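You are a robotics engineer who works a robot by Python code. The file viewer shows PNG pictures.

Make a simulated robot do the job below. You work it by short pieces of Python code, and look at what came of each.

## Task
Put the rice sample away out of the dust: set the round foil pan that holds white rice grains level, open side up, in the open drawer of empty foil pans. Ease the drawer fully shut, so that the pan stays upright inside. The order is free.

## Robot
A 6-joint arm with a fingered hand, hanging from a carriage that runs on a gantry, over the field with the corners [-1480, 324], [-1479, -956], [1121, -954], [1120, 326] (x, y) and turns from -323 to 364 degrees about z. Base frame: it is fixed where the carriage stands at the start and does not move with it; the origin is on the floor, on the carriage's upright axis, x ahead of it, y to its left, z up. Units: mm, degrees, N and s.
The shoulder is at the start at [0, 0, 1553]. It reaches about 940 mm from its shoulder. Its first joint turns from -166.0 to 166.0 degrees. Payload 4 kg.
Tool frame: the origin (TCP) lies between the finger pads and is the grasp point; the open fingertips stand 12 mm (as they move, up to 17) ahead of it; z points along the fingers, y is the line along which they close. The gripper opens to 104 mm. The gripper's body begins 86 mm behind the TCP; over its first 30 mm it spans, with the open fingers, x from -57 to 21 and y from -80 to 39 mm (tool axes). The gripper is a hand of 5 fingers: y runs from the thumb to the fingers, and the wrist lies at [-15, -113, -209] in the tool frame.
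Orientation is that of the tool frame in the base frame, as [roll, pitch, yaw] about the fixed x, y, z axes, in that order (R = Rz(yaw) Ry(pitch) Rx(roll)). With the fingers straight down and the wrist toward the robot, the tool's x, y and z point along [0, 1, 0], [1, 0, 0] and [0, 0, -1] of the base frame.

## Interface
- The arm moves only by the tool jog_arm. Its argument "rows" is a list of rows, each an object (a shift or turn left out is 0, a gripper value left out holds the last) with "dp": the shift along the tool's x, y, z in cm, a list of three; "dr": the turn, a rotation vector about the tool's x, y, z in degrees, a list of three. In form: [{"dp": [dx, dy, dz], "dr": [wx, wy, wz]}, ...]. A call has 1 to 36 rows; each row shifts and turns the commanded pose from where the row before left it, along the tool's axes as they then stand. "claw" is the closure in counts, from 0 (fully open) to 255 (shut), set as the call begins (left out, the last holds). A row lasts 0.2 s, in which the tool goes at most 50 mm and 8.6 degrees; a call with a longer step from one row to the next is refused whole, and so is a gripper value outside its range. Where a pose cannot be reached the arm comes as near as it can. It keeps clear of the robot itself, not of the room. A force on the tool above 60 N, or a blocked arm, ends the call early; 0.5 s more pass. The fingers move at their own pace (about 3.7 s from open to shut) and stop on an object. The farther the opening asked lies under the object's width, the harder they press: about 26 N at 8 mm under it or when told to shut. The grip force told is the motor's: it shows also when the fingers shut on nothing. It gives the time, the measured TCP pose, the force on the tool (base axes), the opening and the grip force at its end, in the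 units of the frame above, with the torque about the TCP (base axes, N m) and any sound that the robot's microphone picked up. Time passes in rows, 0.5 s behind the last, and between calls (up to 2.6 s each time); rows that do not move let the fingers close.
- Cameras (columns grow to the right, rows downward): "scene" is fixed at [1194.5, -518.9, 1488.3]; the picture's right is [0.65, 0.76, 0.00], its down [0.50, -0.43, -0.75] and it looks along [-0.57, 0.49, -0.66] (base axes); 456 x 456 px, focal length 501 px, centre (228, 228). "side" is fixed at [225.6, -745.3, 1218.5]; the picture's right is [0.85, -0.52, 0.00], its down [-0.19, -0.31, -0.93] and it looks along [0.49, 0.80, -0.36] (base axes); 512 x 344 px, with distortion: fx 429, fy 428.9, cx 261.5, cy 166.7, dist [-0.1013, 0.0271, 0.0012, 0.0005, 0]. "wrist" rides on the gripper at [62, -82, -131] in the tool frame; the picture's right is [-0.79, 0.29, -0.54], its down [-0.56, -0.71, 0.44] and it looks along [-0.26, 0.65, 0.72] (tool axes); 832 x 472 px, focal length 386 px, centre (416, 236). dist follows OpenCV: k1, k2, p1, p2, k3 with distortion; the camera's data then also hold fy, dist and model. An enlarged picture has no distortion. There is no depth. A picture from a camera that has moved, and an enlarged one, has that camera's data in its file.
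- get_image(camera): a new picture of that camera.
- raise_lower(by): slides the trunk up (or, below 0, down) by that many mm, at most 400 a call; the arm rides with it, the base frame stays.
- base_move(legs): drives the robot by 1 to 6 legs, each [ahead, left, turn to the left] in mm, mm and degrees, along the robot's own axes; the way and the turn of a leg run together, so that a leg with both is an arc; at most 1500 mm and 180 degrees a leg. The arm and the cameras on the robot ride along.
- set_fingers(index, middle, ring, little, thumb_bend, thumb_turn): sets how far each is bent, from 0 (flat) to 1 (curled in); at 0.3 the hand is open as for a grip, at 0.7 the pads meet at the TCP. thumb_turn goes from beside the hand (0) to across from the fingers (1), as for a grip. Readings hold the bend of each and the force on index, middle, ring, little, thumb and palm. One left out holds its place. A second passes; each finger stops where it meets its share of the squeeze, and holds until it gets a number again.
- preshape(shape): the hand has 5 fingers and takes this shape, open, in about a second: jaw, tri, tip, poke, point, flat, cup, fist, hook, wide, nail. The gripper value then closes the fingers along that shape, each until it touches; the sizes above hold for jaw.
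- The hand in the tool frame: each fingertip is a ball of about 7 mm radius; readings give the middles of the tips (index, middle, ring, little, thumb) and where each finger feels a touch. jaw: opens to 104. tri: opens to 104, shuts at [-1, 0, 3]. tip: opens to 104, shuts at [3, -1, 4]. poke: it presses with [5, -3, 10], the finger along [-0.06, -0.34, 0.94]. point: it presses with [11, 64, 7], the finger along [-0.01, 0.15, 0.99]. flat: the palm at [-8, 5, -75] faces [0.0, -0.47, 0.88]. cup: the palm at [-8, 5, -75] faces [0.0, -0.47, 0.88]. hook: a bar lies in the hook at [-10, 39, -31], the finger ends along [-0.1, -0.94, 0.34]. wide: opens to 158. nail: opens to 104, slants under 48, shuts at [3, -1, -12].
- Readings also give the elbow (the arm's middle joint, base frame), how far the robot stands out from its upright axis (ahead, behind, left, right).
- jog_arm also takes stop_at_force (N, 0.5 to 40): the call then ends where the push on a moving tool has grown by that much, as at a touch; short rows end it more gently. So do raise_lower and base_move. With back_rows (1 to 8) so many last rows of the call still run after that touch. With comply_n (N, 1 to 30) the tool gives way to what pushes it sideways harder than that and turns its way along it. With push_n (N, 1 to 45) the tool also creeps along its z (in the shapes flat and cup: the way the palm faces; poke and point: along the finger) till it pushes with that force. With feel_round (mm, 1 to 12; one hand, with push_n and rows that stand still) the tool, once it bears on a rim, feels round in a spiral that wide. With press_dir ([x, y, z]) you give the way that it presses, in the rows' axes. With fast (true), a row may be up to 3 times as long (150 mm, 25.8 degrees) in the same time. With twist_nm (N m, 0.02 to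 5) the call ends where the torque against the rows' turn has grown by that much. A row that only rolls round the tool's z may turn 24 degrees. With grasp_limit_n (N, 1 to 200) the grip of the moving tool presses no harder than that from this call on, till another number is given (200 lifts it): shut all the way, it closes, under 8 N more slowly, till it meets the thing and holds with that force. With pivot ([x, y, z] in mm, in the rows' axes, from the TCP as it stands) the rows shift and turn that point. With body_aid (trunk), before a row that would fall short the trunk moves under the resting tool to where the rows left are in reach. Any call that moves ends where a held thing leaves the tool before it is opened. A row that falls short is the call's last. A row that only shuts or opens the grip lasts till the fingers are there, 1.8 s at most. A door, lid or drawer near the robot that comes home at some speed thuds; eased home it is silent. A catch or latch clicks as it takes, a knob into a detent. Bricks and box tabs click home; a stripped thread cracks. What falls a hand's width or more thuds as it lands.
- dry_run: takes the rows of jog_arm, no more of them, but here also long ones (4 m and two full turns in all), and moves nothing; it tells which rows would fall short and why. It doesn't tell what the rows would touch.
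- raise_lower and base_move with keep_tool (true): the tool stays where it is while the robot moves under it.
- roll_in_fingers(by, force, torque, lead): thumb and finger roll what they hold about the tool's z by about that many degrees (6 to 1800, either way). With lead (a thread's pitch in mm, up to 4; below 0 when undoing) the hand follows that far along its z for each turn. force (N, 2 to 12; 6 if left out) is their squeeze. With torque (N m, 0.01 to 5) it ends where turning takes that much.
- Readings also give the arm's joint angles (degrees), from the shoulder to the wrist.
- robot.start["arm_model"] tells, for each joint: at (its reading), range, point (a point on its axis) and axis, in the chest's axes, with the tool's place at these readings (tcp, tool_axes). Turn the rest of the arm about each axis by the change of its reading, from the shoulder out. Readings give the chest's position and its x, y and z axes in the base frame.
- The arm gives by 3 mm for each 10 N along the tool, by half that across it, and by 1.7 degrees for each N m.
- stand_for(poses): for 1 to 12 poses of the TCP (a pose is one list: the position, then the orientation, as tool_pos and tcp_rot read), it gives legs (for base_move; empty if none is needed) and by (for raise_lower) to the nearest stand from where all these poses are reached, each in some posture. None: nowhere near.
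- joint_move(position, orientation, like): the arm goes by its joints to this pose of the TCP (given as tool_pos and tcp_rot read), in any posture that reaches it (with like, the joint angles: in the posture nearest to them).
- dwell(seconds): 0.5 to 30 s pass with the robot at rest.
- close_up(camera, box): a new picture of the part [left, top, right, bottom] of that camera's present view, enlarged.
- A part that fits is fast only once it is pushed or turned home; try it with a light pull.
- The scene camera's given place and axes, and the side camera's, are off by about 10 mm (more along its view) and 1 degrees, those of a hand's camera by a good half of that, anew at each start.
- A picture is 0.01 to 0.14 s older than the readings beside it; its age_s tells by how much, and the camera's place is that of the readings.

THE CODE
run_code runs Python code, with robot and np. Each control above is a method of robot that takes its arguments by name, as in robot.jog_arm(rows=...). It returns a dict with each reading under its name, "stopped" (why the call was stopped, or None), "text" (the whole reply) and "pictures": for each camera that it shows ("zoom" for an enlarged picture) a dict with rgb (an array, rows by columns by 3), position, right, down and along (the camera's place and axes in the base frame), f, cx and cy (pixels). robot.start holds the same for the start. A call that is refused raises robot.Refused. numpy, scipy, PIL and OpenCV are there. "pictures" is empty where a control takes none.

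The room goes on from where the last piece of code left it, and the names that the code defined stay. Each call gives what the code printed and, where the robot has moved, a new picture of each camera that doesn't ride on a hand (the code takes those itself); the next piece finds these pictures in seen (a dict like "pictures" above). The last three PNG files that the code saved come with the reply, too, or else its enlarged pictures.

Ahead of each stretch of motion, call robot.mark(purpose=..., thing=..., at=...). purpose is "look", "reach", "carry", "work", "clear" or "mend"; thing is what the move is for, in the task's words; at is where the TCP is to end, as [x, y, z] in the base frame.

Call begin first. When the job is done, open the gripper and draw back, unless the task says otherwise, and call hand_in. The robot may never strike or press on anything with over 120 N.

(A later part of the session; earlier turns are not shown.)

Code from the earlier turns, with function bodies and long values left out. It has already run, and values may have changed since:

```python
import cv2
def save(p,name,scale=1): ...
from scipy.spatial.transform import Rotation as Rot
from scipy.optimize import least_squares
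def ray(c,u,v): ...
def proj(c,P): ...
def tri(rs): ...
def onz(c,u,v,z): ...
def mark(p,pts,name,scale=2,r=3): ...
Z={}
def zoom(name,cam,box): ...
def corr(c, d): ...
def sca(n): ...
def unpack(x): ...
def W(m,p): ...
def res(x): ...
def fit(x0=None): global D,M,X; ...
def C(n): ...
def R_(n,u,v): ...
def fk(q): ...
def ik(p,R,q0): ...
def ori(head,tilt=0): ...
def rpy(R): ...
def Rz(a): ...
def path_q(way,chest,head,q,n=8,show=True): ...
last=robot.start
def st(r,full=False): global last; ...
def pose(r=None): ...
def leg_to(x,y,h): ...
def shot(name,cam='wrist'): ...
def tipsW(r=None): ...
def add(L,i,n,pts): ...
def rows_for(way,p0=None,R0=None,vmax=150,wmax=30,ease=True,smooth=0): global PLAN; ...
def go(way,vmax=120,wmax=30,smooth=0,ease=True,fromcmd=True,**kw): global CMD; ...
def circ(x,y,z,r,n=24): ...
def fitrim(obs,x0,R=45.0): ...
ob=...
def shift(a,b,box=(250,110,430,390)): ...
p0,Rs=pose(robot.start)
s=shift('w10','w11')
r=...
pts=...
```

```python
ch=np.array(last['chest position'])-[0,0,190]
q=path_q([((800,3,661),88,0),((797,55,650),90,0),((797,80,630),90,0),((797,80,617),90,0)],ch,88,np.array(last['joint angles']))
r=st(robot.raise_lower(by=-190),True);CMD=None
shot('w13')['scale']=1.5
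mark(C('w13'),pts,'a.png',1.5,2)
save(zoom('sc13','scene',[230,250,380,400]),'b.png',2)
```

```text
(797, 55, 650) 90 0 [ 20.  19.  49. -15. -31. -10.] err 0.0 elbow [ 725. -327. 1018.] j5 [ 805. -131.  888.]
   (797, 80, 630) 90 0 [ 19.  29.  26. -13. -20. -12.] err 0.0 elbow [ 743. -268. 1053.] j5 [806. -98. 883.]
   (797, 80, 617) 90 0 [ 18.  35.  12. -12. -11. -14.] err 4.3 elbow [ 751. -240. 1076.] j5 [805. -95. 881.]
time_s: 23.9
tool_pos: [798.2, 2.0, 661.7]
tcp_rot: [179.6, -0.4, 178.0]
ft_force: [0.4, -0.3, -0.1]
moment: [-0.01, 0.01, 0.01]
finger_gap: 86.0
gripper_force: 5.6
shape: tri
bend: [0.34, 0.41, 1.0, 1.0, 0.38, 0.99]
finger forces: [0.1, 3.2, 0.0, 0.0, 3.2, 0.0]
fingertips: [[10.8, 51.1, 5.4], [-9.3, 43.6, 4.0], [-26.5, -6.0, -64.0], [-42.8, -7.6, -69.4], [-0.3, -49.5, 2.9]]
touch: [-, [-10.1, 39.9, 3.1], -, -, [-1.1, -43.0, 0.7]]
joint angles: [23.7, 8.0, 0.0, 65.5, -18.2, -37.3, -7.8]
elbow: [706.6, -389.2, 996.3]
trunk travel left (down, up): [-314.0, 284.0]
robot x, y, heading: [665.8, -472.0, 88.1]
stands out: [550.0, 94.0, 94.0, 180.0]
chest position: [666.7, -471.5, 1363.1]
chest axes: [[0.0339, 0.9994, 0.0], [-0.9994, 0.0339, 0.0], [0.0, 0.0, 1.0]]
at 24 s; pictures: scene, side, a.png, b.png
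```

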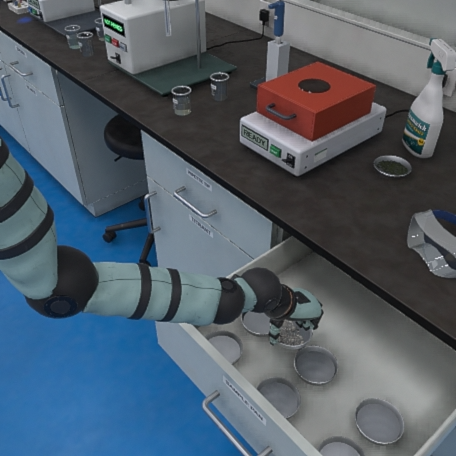

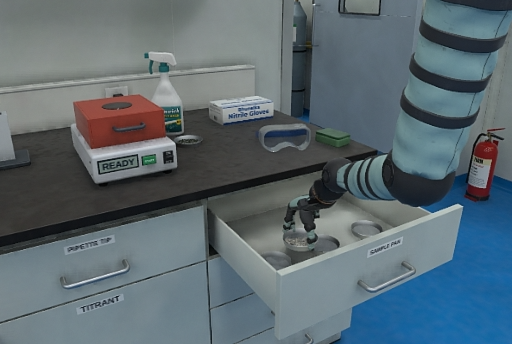

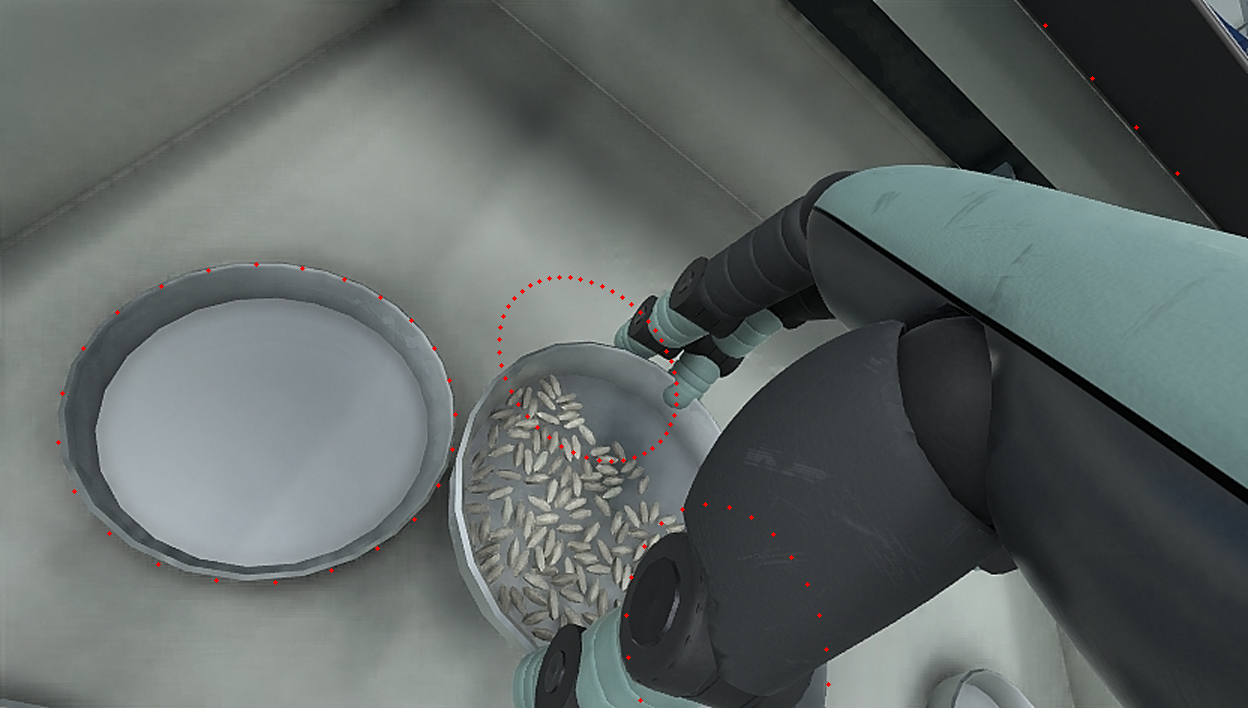

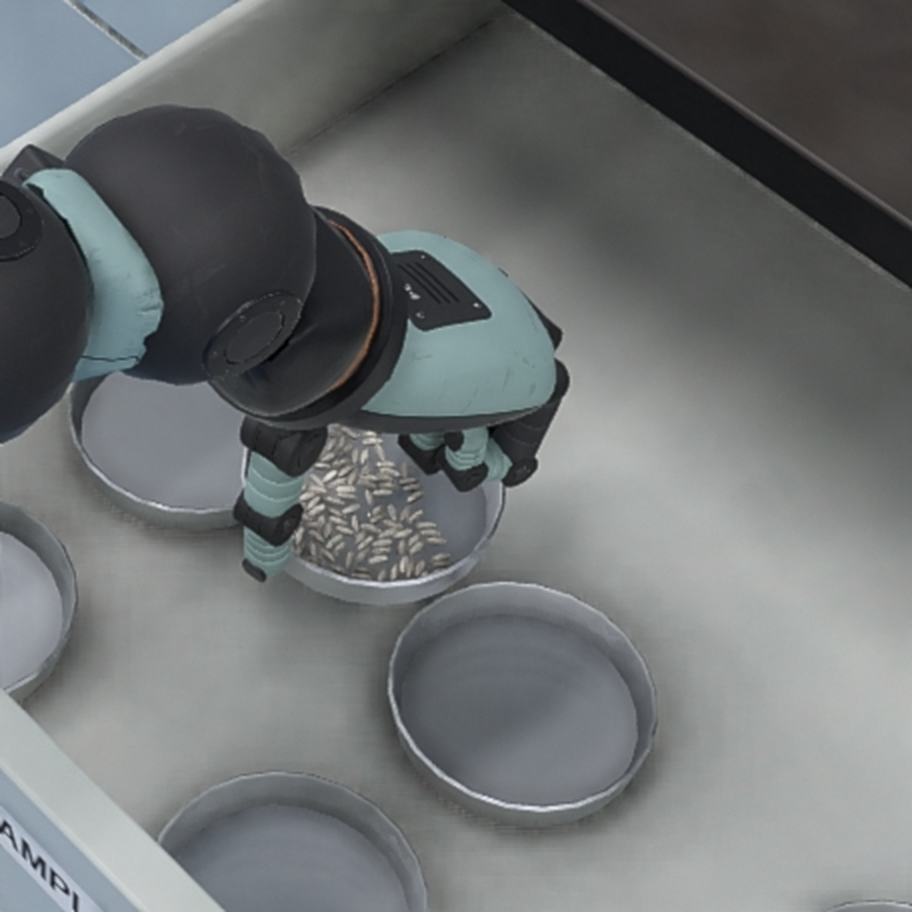

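```python
print(fitrim({'w13':[(240,263),(334,272),(413,318),(454,407),(437,487),(384,542),(300,575),(240,580),(180,572),(124,548),(81,511),(58,420),(70,370),(98,328),(140,295),(188,274)]},[718,-3,622]))
way=[((797.5,50,654),ori(90)),((797,79,645),ori(90))]
d=robot.dry_run(rows=rows_for(way,vmax=70,smooth=8));print(d['text'])
if 'every row is in reach' in d['text']:
    r=go(way,vmax=70,smooth=8)
shot('w14')['scale']=1.5
mark(C('w14'),pts,'a.png',1.5,2)
save(zoom('sc14','scene',[250,230,400,380]),'b.png',2)
save(zoom('sd14','side',[225,160,365,254]),'c.png',2)
```

```text
(array([717.4,  -2.3, 621.4,   2. ,  -1.8]), 0.28)
every row is in reach
fingertips at the last pose, as now bent (base frame): [[788.0, 131.0, 639.0], [808.0, 124.0, 640.0], [825.0, 74.0, 708.0], [841.0, 72.0, 713.0], [798.0, 31.0, 641.0]]
{'stopped': None, 'time_s': 25.8, 'tool_pos': [797.4, 80.2, 642.5], 'tcp_rot': [179.9, -0.1, 179.8], 'ft_force': [0.7, -0.4, 0.6], 'finger_gap': 86.7, 'gripper_force': 5.1, 'finger forces': [0.1, 3.0, 0.0, 0.0, 3.2, 0.1], 'joint angles': [18.7, 26.0, 0.0, 34.8, -13.4, -25.1, -10.8]}
['touch: [-, [-9.7, 38.7, 2.5], -, -, [-0.4, -43.1, 1.5]]', "joints allow a turn about the tool's z of: [50.0, -10.0]"]
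at 26 s; pictures: scene, side, a.png, b.png, c.png
```

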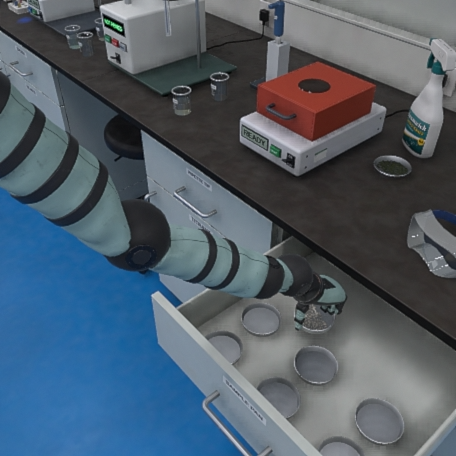

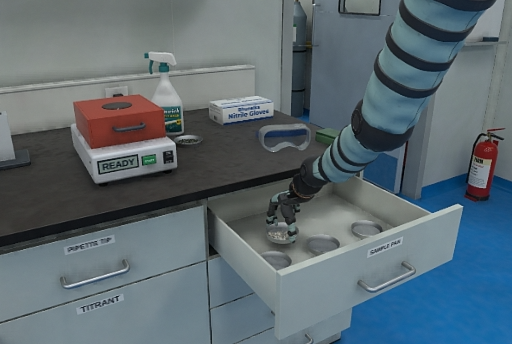

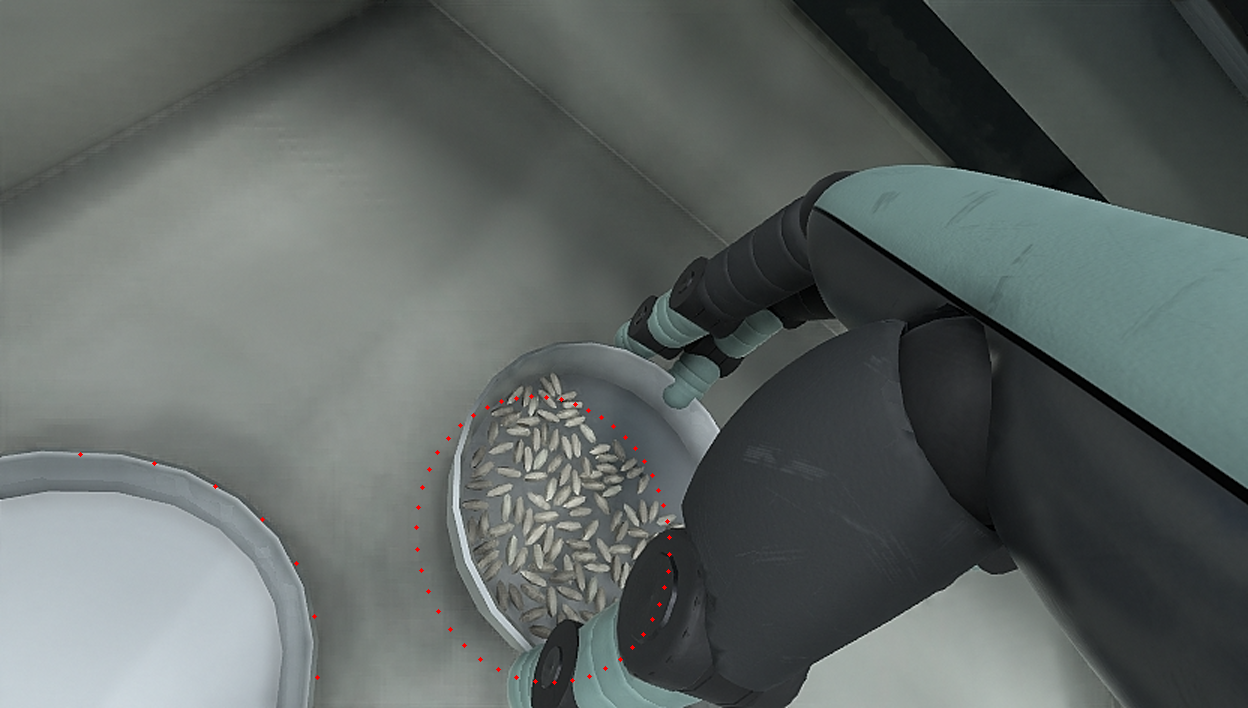

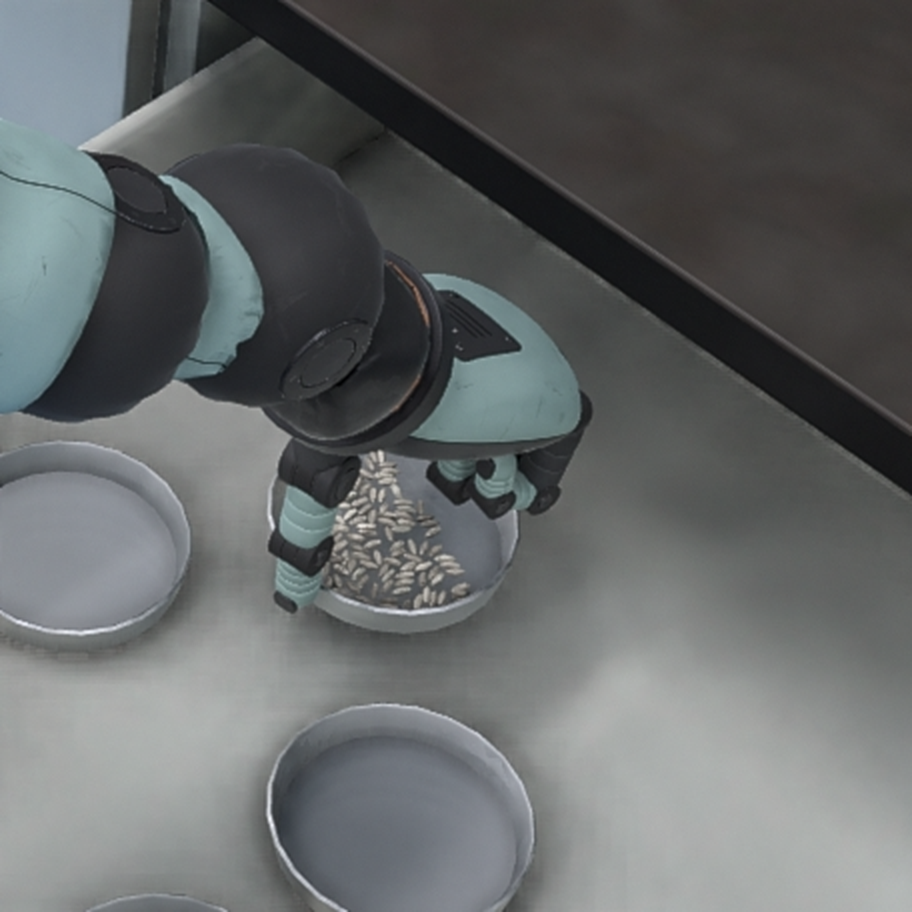

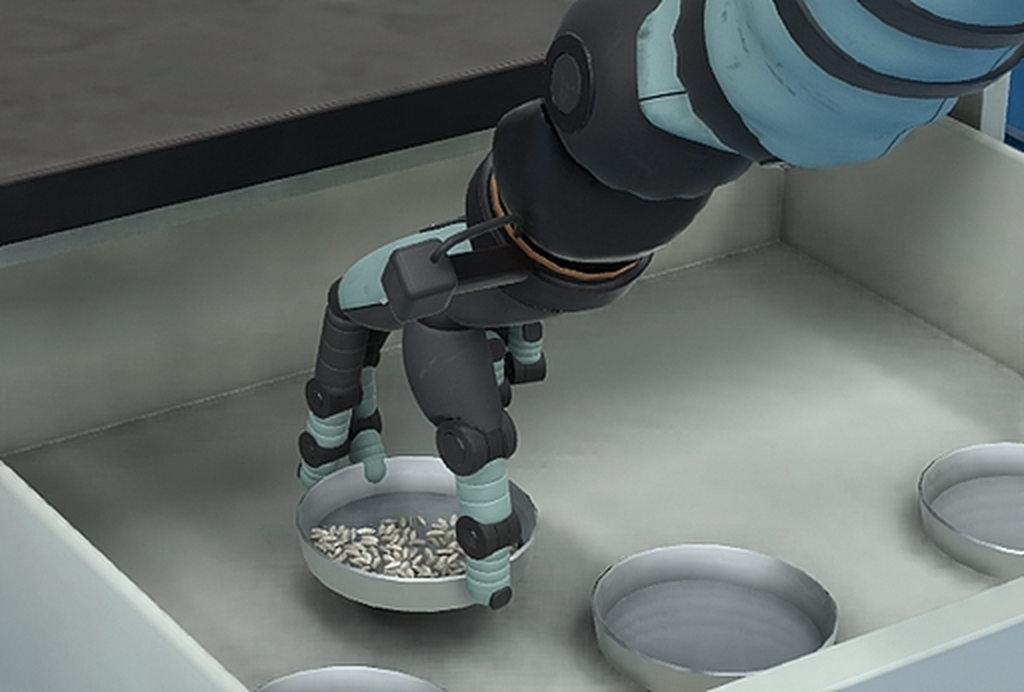

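```python
r=st(robot.raise_lower(by=-22,stop_at_force=2),True);CMD=None
save(zoom('w15','wrist',[270,180,570,472]),'a.png',1.5)
save(zoom('sc15','scene',[275,280,355,360]),'b.png',2)
save(zoom('sd15','side',[240,205,326,263]),'c.png',2)
```

```text
time_s: 28.2
tool_pos: [798.0, 80.5, 622.3]
tcp_rot: [-180.0, -0.1, 179.8]
ft_force: [0.1, -0.3, 1.0]
moment: [-0.04, -0.01, 0.0]
finger_gap: 88.2
gripper_force: 5.3
shape: tri
bend: [0.34, 0.41, 1.0, 1.0, 0.36, 0.99]
finger forces: [0.1, 3.2, 0.0, 0.0, 3.1, 0.0]
fingertips: [[10.8, 51.1, 5.4], [-9.3, 43.6, 4.0], [-26.5, -6.0, -64.0], [-42.8, -7.6, -69.4], [-0.2, -49.0, 4.2]]
touch: [-, [-9.4, 38.9, 2.6], -, -, [-0.2, -42.5, 0.5]]
joint angles: [18.7, 25.9, 0.0, 35.1, -13.5, -25.3, -10.8]
elbow: [733.9, -284.2, 1018.4]
trunk travel left (down, up): [-292.0, 306.0]
robot x, y, heading: [665.8, -472.0, 88.1]
stands out: [628.0, 94.0, 94.0, 177.0]
chest position: [666.0, -470.5, 1341.2]
chest axes: [[0.0339, 0.9994, 0.0], [-0.9994, 0.0339, 0.0], [0.0, 0.0, 1.0]]
at 28 s; pictures: scene, side, a.png, b.png, c.png
```

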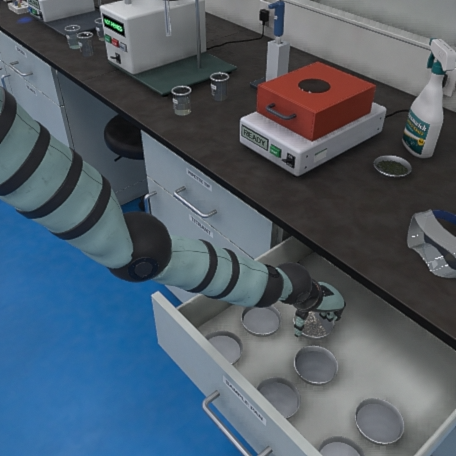

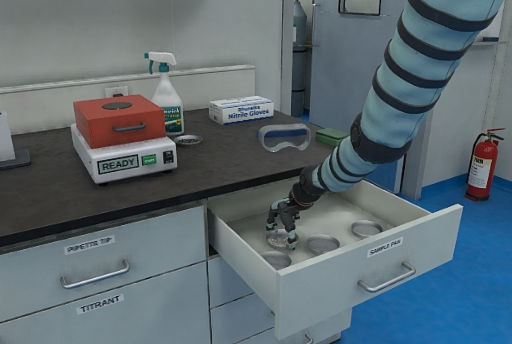

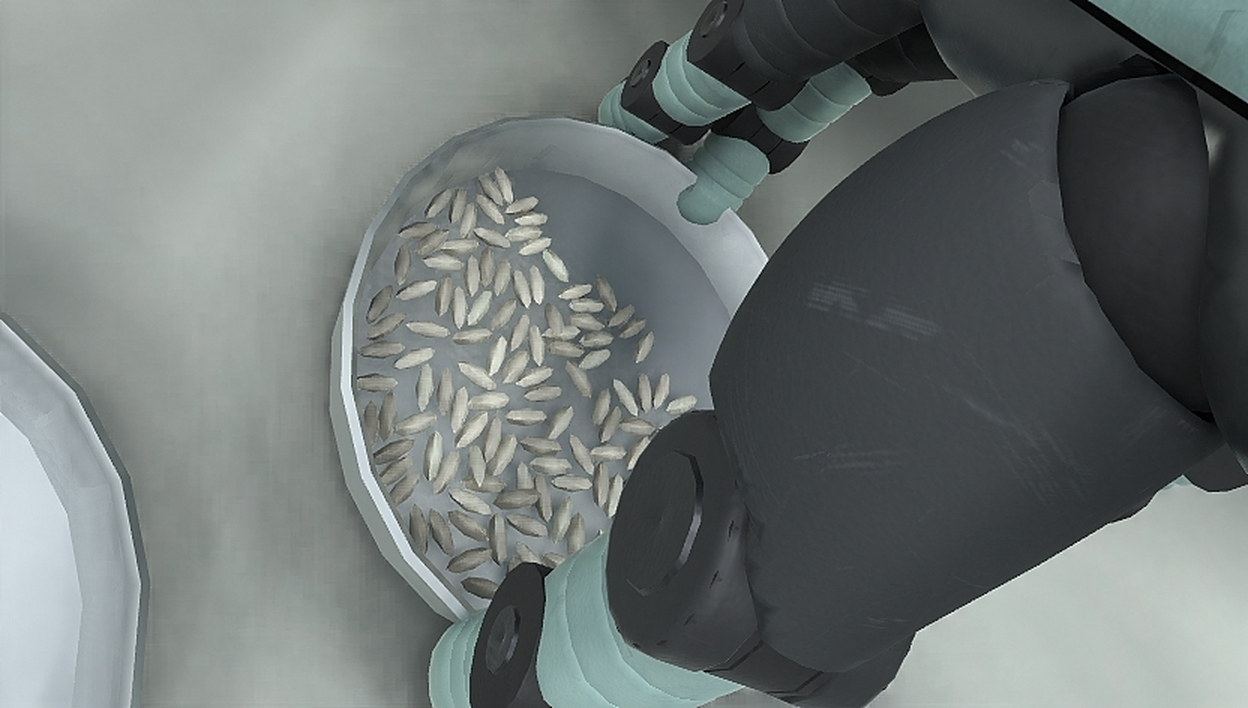

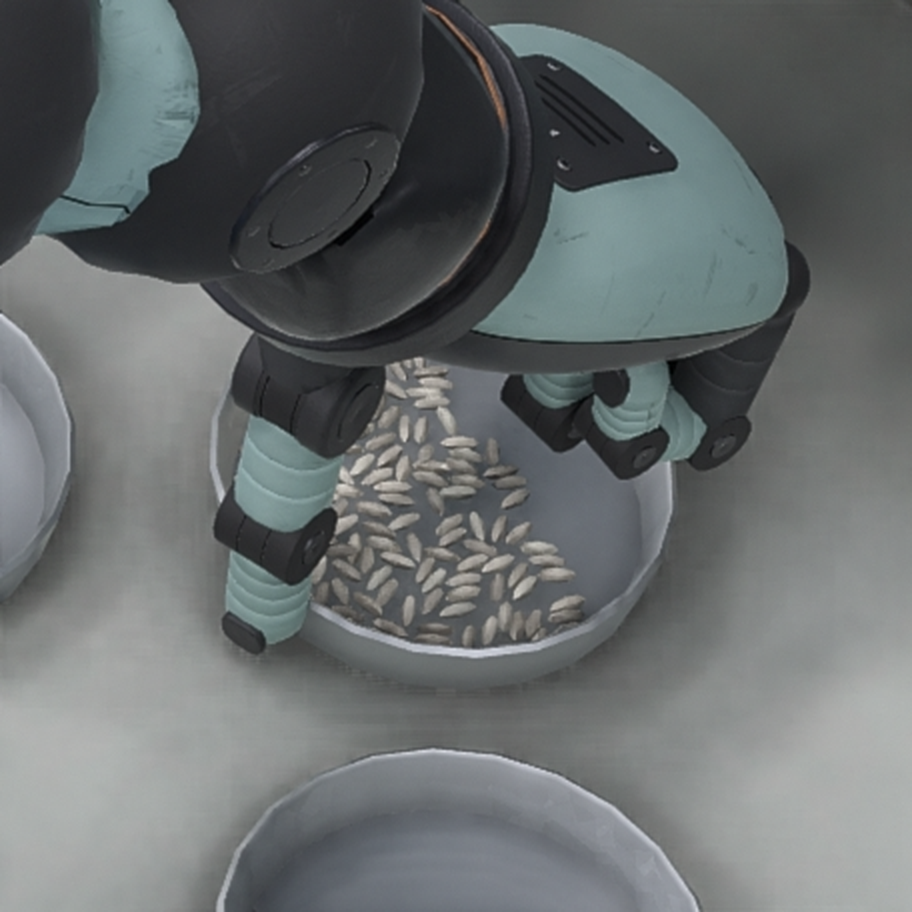

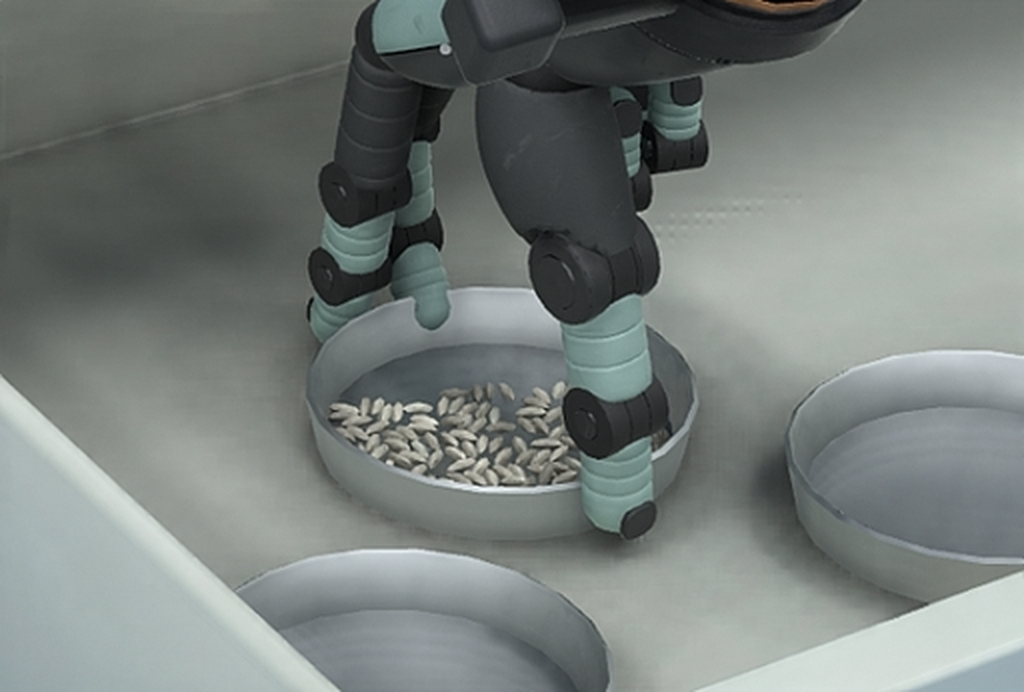

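```python
robot.mark(purpose='clear',thing='round foil pan that holds white rice grains',at=[800,40,665])
r=st(robot.jog_arm(rows=[{}],claw=0),True)
save(zoom('w16','wrist',[270,180,570,472]),'a.png',1.5)
save(zoom('sd16','side',[240,205,326,263]),'c.png',2)
ch=np.array(last['chest position'])
q1=path_q([((798,80,622),90,0),((798,78,646),90,0),((798,40,665),90,0),((798,-5,720),90,10),((798,-60,815),90,35)],ch,88,np.array(last['joint angles']))
for dx,dy in [(70,-200),(70,-230)]:
  for dz in (150,):
    print(dx,dy,dz)
    path_q([((798+dx,-60+dy,815-dz),90,35),((872,-262,660),90,42),((872,-100,660),90,42),((872,95,660),90,42)],ch+[dx,dy,-dz],88,q1)
```

```text
time_s: 30.3
tool_pos: [797.9, 80.2, 621.8]
tcp_rot: [179.9, -0.1, 179.8]
ft_force: [0.3, 0.6, -1.4]
mean force: [-0.03, 0.07, 0.18]
moment: [-0.03, -0.03, 0.0]
finger_gap: 98.9
gripper_force: 0.1
shape: tri
bend: [0.3, 0.3, 0.95, 0.96, 0.34, 0.98]
finger forces: [0.0, 0.1, 0.0, 0.0, 0.0, 0.1]
fingertips: [[11.6, 57.7, 3.4], [-9.3, 59.3, 4.3], [-26.1, -6.7, -55.2], [-42.1, -10.4, -61.6], [-0.1, -59.4, 2.6]]
joint angles: [18.7, 26.0, 0.0, 35.0, -13.5, -25.1, -10.8]
elbow: [733.9, -284.2, 1018.4]
joints allow a turn about the tool's z of: [50.0, -10.0]
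trunk travel left (down, up): [-292.0, 306.0]
robot x, y, heading: [665.8, -472.0, 88.1]
stands out: [632.0, 94.0, 94.0, 177.0]
chest position: [666.0, -470.5, 1341.2]
chest axes: [[0.0339, 0.9994, 0.0], [-0.9994, 0.0339, 0.0], [0.0, 0.0, 1.0]]
   (798, 78, 646) 90 0 [ 19.  21.  48. -15. -33.  -9.] err 0.0 elbow [ 728. -310. 1005.] j5 [ 806. -109.  882.]
   (798, 40, 665) 90 0 [ 22.  13.  64. -19. -41.  -7.] err 0.0 elbow [ 714. -361.  983.] j5 [ 807. -150.  891.]
   (798, -5, 720) 90 10 [ 29.  -0.  86. -29. -40.  -3.] err 0.0 elbow [ 685. -439.  965.] j5 [ 811. -231.  911.]
   (798, -60, 815) 90 35 [ 49. -14. 102. -50. -17.  -1.] err 0.0 elbow [ 623. -506.  968.] j5 [ 812. -351.  923.]
70 -200 150
   (872, -262, 660) 90 42 [ 53. -14.  96. -54.  -6.  -7.] err 0.0 elbow [ 692. -702.  817.] j5 [ 886. -564.  746.]
   (872, -100, 660) 90 42 [ 27.   5.  77. -29.  -4.  -4.] err 0.0 elbow [ 770. -610.  820.] j5 [ 887. -402.  749.]
   (872, 95, 660) 90 42 [ 15.  46.  13. -15.  18.  -9.] err 17.5 elbow [ 822. -388.  956.] j5 [ 877. -206.  795.]
70 -230 150
   (872, -262, 660) 90 42 [ 46. -11.  94. -47.  -6.  -5.] err 0.0 elbow [ 709. -725.  815.] j5 [ 886. -564.  746.]
   (872, -100, 660) 90 42 [ 25.   9.  72. -26.  -3.  -4.] err 0.0 elbow [ 780. -613.  826.] j5 [ 887. -402.  751.]
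   (872, 95, 660) 90 42 [ 13.  48.  12. -12.  15.  -7.] err 37.7 elbow [ 814. -408.  965.] j5 [ 864. -220.  810.]
at 30 s; pictures: scene, side, a.png, c.png
```

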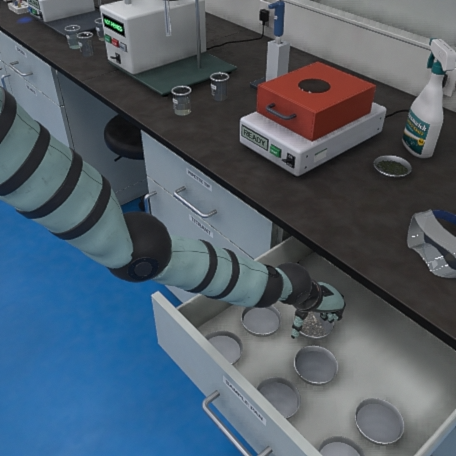

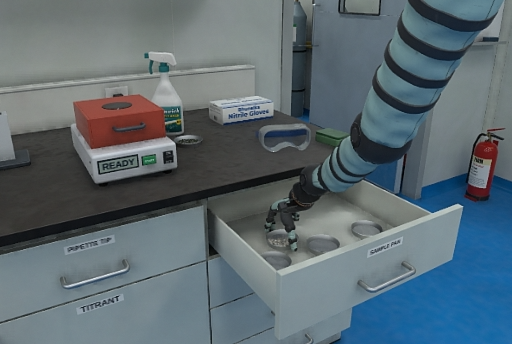

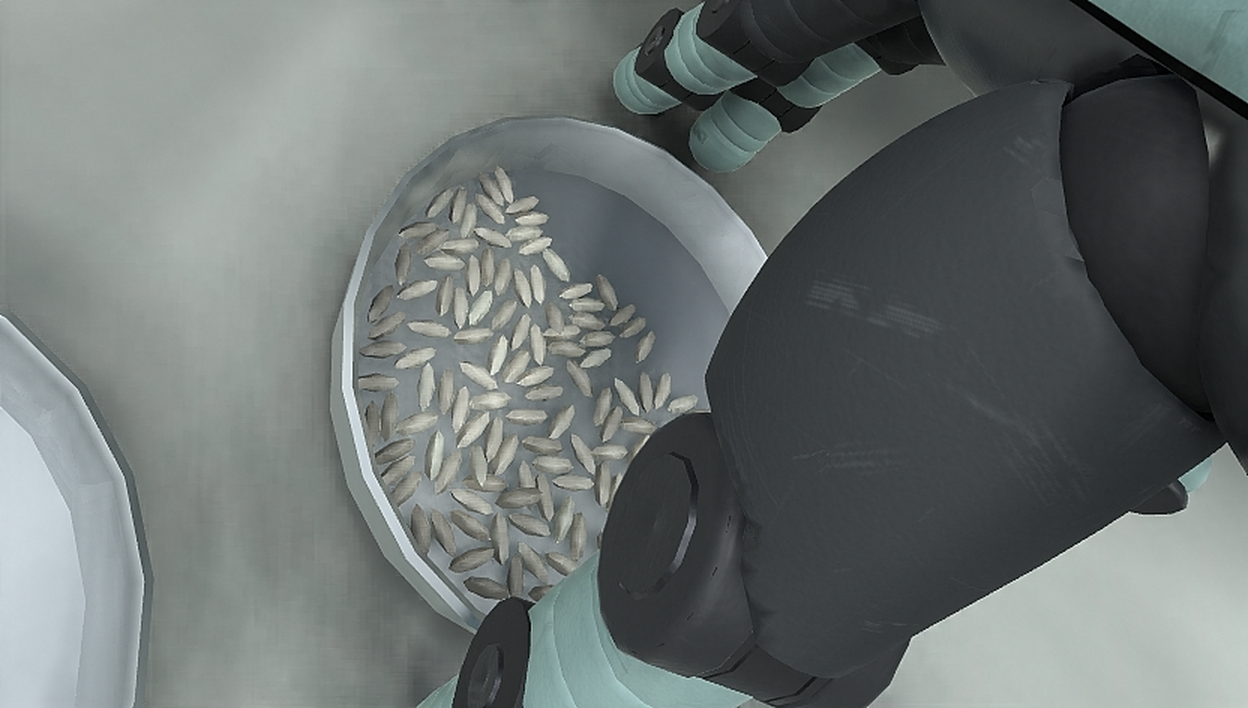

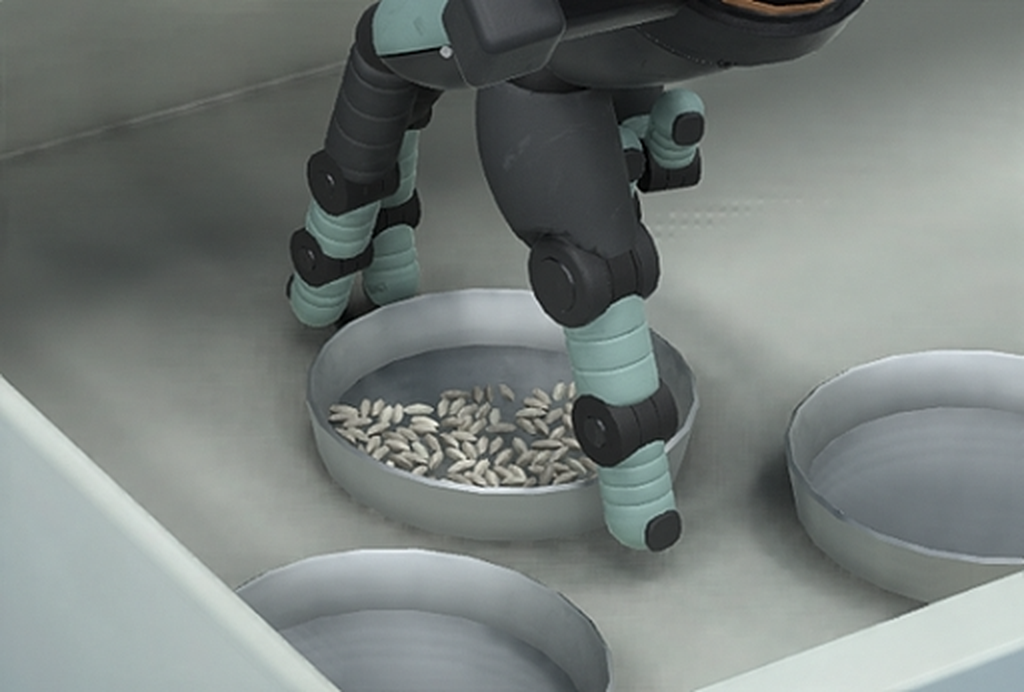

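```python
wy=[((798,80,622),90,0),((798,80,648),90,0),((798,40,668),90,0),((798,-10,725),90,12),((798,-60,795),90,28),((798,-118,820),90,42)]
q1=path_q(wy,ch,88,np.array(last['joint angles']))
dx,dy,dz=75,-158,160
path_q([((798+dx,-118+dy,820-dz),90,42),((873,-262,660),90,42),((873,-100,660),90,42),((873,80,660),90,42),((873,95,660),90,42)],ch+[dx,dy,-dz],88,q1)
way=[(p,ori(h,t)) for p,h,t in wy[1:]]
d=robot.dry_run(rows=rows_for(way,vmax=110,wmax=28,smooth=6));print(d['text']);print(PLAN[0].round(0))
if 'every row is in reach' in d['text']:
    robot.mark(purpose='clear',thing='round foil pan that holds white rice grains',at=[798,-118,820])
    CMD=None;r=go(way,vmax=110,wmax=28,smooth=6)
save(zoom('sc17','scene',[200,230,420,450]),'b.png',2)
save(shot('w17'),'a.png',1.5)
```

```text
(798, 80, 648) 90 0 [ 19.  22.  48. -15. -33.  -9.] err 0.0 elbow [ 728. -309. 1005.] j5 [ 806. -107.  884.]
   (798, 40, 668) 90 0 [ 22.  13.  65. -19. -41.  -7.] err 0.0 elbow [ 714. -362.  982.] j5 [ 807. -150.  893.]
   (798, -10, 725) 90 12 [ 30.  -2.  88. -31. -38.  -3.] err 0.0 elbow [ 681. -448.  964.] j5 [ 811. -242.  911.]
   (798, -60, 795) 90 28 [ 46. -13. 102. -47. -25.  -0.] err 0.0 elbow [ 631. -502.  966.] j5 [ 813. -337.  927.]
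   (798, -118, 820) 90 42 [ 69. -19. 101. -70.  -8.  -7.] err 0.0 elbow [ 586. -498.  973.] j5 [ 812. -420.  903.]
   (873, -262, 660) 90 42 [ 64. -18. 101. -65.  -8.  -7.] err 0.0 elbow [ 668. -661.  812.] j5 [ 887. -564.  744.]
   (873, -100, 660) 90 42 [ 31.  -1.  86. -33.  -7.  -3.] err 0.0 elbow [ 756. -605.  804.] j5 [ 888. -402.  745.]
   (873, 80, 660) 90 42 [ 18.  28.  45. -20.   5.  -6.] err 0.0 elbow [ 812. -431.  867.] j5 [ 889. -220.  761.]
   (873, 95, 660) 90 42 [ 17.  32.  38. -19.   8.  -6.] err 0.0 elbow [ 817. -410.  882.] j5 [ 889. -203.  764.]
every row is in reach
fingertips at the last pose, as now bent (base frame): [[786.0, -72.0, 856.0], [807.0, -71.0, 856.0], [823.0, -159.0, 856.0], [839.0, -166.0, 860.0], [797.0, -160.0, 779.0]]
[[ 798.   80.  629.]
 [ 798.   79.  643.]
 [ 798.   66.  655.]
 [ 798.   47.  665.]
 [ 798.   31.  678.]
 [ 798.   17.  694.]
 [ 798.    3.  710.]
 [ 798.  -11.  726.]
 [ 798.  -23.  743.]
 [ 798.  -35.  760.]
 [ 798.  -48.  778.]
 [ 798.  -61.  794.]
 [ 798.  -79.  803.]
 [ 798.  -99.  812.]
 [ 798. -112.  817.]
 [ 798. -118.  820.]]
{'stopped': None, 'time_s': 34.0, 'tool_pos': [796.7, -117.5, 820.2], 'tcp_rot': [138.0, 0.2, -179.9], 'ft_force': [0.0, 1.5, 0.7], 'finger_gap': 98.9, 'gripper_force': 0.1, 'finger forces': [0.1, 0.1, 0.0, 0.0, 0.0, 0.0], 'joint angles': [68.5, -18.8, 0.0, 101.0, -69.2, -8.3, -7.6]}
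["joints allow a turn about the tool's z of: [100.0, -20.0]"]
at 34 s; pictures: scene, side, b.png, a.png
```

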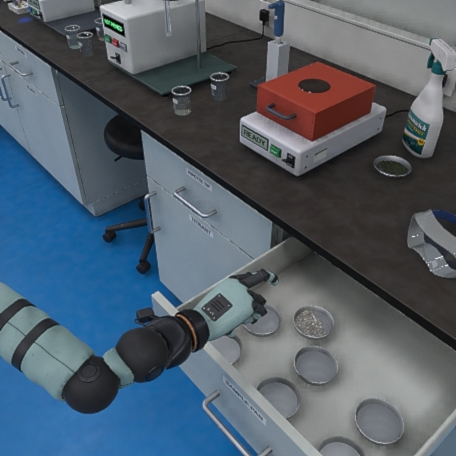

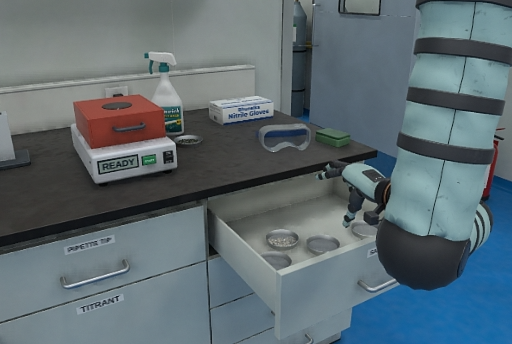

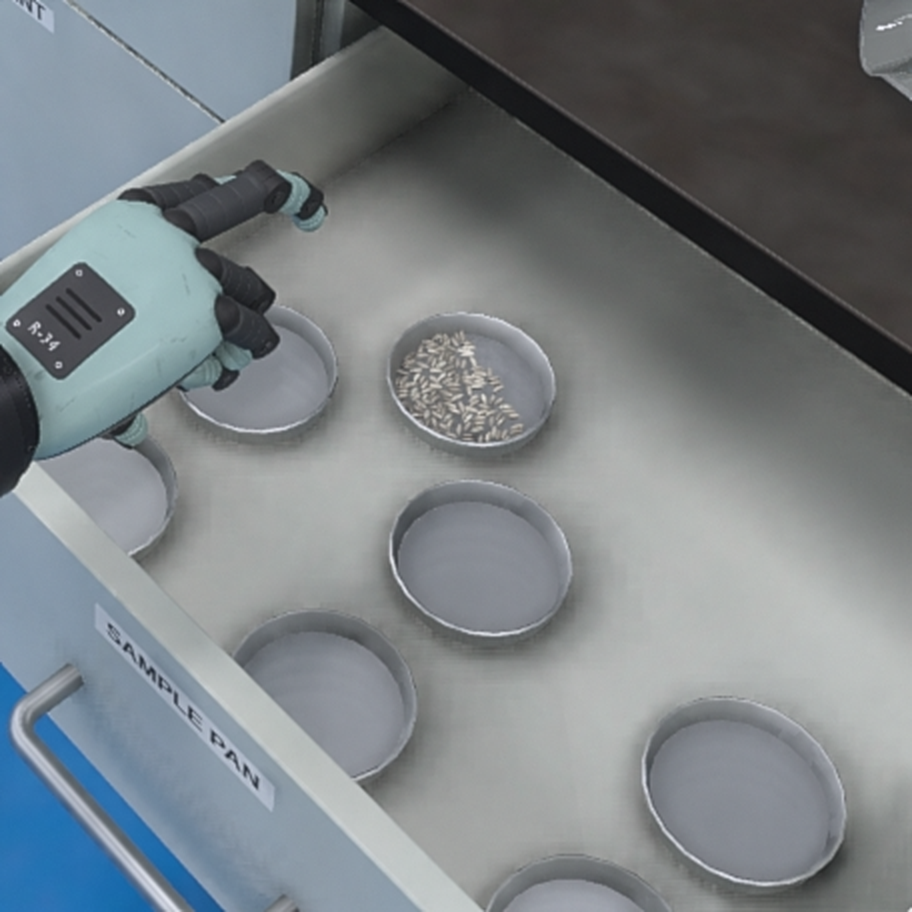

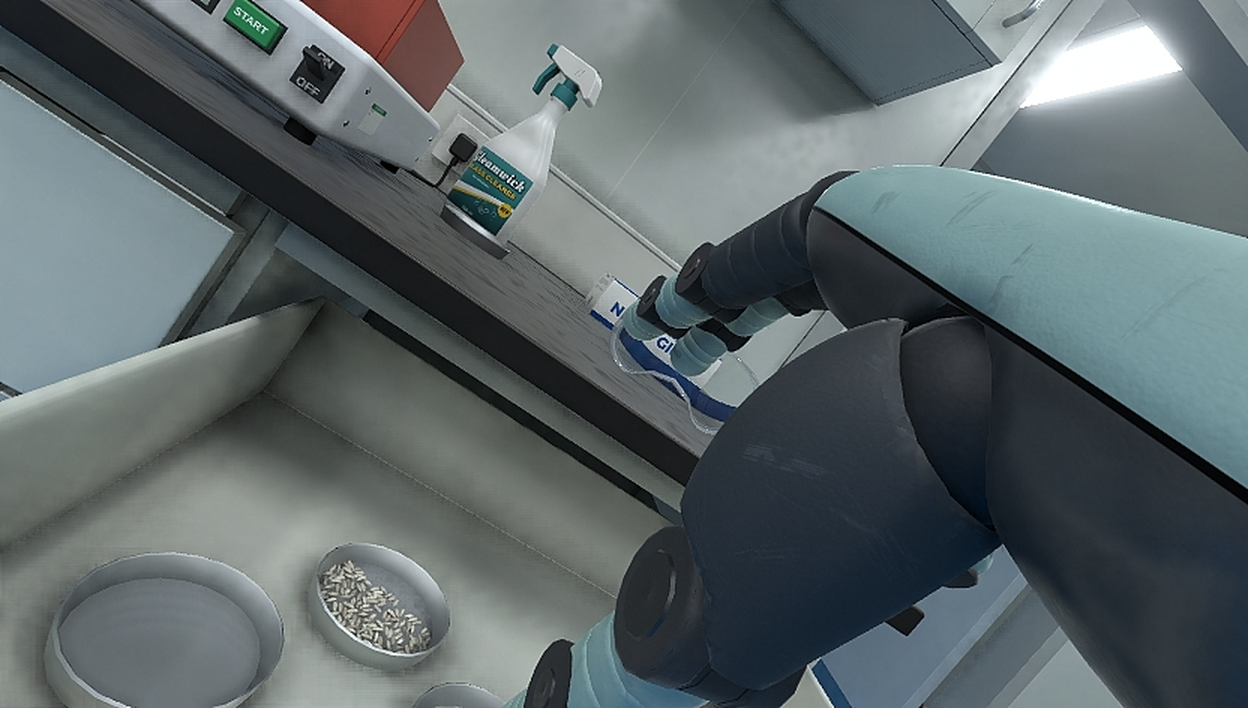

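```python
print(onz(C('w0'),1015/1.5,595/1.5,0).round(0), onz(C('w0'),765/1.5,172/1.5,0).round(0))
test=[[660,-660,810],[660,-720,760],[890,-580,740],[890,-640,700],[660,-660,0],[890,-580,0]]
print((proj(C('w0'),test)*1.5).round(0));print((proj(C('w1'),test)*1.5).round(0));print((proj(C('w2'),test)*1.5).round(0))
print(onz(C('w1'),1010/1.5,620/1.5,0).round(0),onz(C('w1'),1070/1.5,705/1.5,0).round(0))
print(fitrim({'sc17':[(388,372),(556,388),(468,311),(478,447),(420,320),(535,338),(415,424),(530,434)],'w17':[(360,543),(451,620),(315,580),(405,657),(410,561),(345,629)]},[798,79,622]))
```

```text
[ 1457. -2262.     0.] [2676. -774.    0.]
[[969. 514.]
 [961. 550.]
 [869. 354.]
 [874. 389.]
 [595. 609.]
 [600. 496.]]
[[1178. 1091.]
 [1149. 1119.]
 [1029.  724.]
 [1026.  763.]
 [ 607.  874.]
 [ 646.  719.]]
[[1818. 1710.]
 [1699. 1680.]
 [1340.  953.]
 [1318.  991.]
 [ 706. 1030.]
 [ 736.  827.]]
[ 2124. -1579.     0.] [ 2074. -1913.     0.]
(array([798.5,  79.7, 623.4,  -0.5,   0.7]), 0.74)
at 34 s; pictures: none, as the robot has not moved
```

```python
robot.mark(purpose='reach',thing='open drawer of empty foil pans',at=[876,-278,660])
p,R=pose();b=last['robot x, y, heading']
lg=leg_to(b[0]+876-p[0],b[1]-279-p[1],b[2]);print(lg)
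r=st(robot.base_move(legs=[lg]),True);CMD=None
print(tipsW().round(0))
if not r['stopped'] and tipsW()[:,1].max()<-222:
    r=st(robot.raise_lower(by=-160),True);print(tipsW().round(0))
save(shot('w18'),'a.png',1.5)
save(zoom('sc18','scene',[130,300,286,456]),'b.png',2)
```

```text
[-158.78200422838364, -84.61096343392833, 0.0]
time_s: 35.6
tool_pos: [877.4, -280.0, 819.6]
tcp_rot: [138.2, 0.2, -179.8]
ft_force: [0.0, 0.3, -0.2]
moment: [0.0, 0.02, 0.05]
finger_gap: 98.9
gripper_force: 0.1
shape: tri
bend: [0.3, 0.3, 0.95, 0.96, 0.34, 0.98]
finger forces: [0.0, 0.1, 0.1, 0.1, 0.0, 0.1]
fingertips: [[11.6, 57.7, 3.4], [-9.3, 59.3, 4.3], [-26.1, -6.7, -55.2], [-42.1, -10.4, -61.6], [-0.1, -59.4, 2.6]]
joint angles: [68.4, -18.7, 0.0, 101.0, -69.2, -8.4, -7.5]
elbow: [664.4, -662.9, 977.9]
trunk travel left (down, up): [-292.0, 306.0]
robot x, y, heading: [746.4, -635.1, 88.2]
stands out: [415.0, 96.0, 149.0, 186.0]
chest position: [747.0, -633.4, 1341.7]
chest axes: [[0.0339, 0.9994, 0.0], [-0.9994, 0.0339, -0.0001], [-0.0001, 0.0, 1.0]]
[[ 866. -235.  855.]
 [ 886. -233.  856.]
 [ 904. -322.  856.]
 [ 920. -329.  859.]
 [ 878. -323.  778.]]
time_s: 38.1
tool_pos: [877.9, -281.1, 660.2]
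tcp_rot: [138.2, 0.2, -179.8]
ft_force: [-0.5, -0.3, 0.6]
moment: [0.01, 0.0, 0.02]
finger_gap: 98.9
gripper_force: 0.0
shape: tri
bend: [0.3, 0.3, 0.95, 0.96, 0.34, 0.98]
finger forces: [0.0, 0.0, 0.0, 0.0, 0.0, 0.1]
fingertips: [[11.6, 57.7, 3.4], [-9.3, 59.3, 4.3], [-26.1, -6.7, -55.2], [-42.1, -10.4, -61.6], [-0.1, -59.4, 2.6]]
joint angles: [68.4, -18.7, 0.0, 101.0, -69.2, -8.4, -7.5]
elbow: [666.1, -667.1, 814.9]
trunk travel left (down, up): [-132.0, 466.0]
robot x, y, heading: [746.7, -635.5, 88.2]
stands out: [415.0, 96.0, 149.0, 186.0]
chest position: [746.3, -632.6, 1182.5]
chest axes: [[0.0339, 0.9994, 0.0], [-0.9994, 0.0339, 0.0], [0.0, 0.0, 1.0]]
[[ 866. -236.  696.]
 [ 887. -234.  697.]
 [ 904. -323.  697.]
 [ 920. -330.  699.]
 [ 878. -324.  619.]]
at 38 s; pictures: scene, side, a.png, b.png
```

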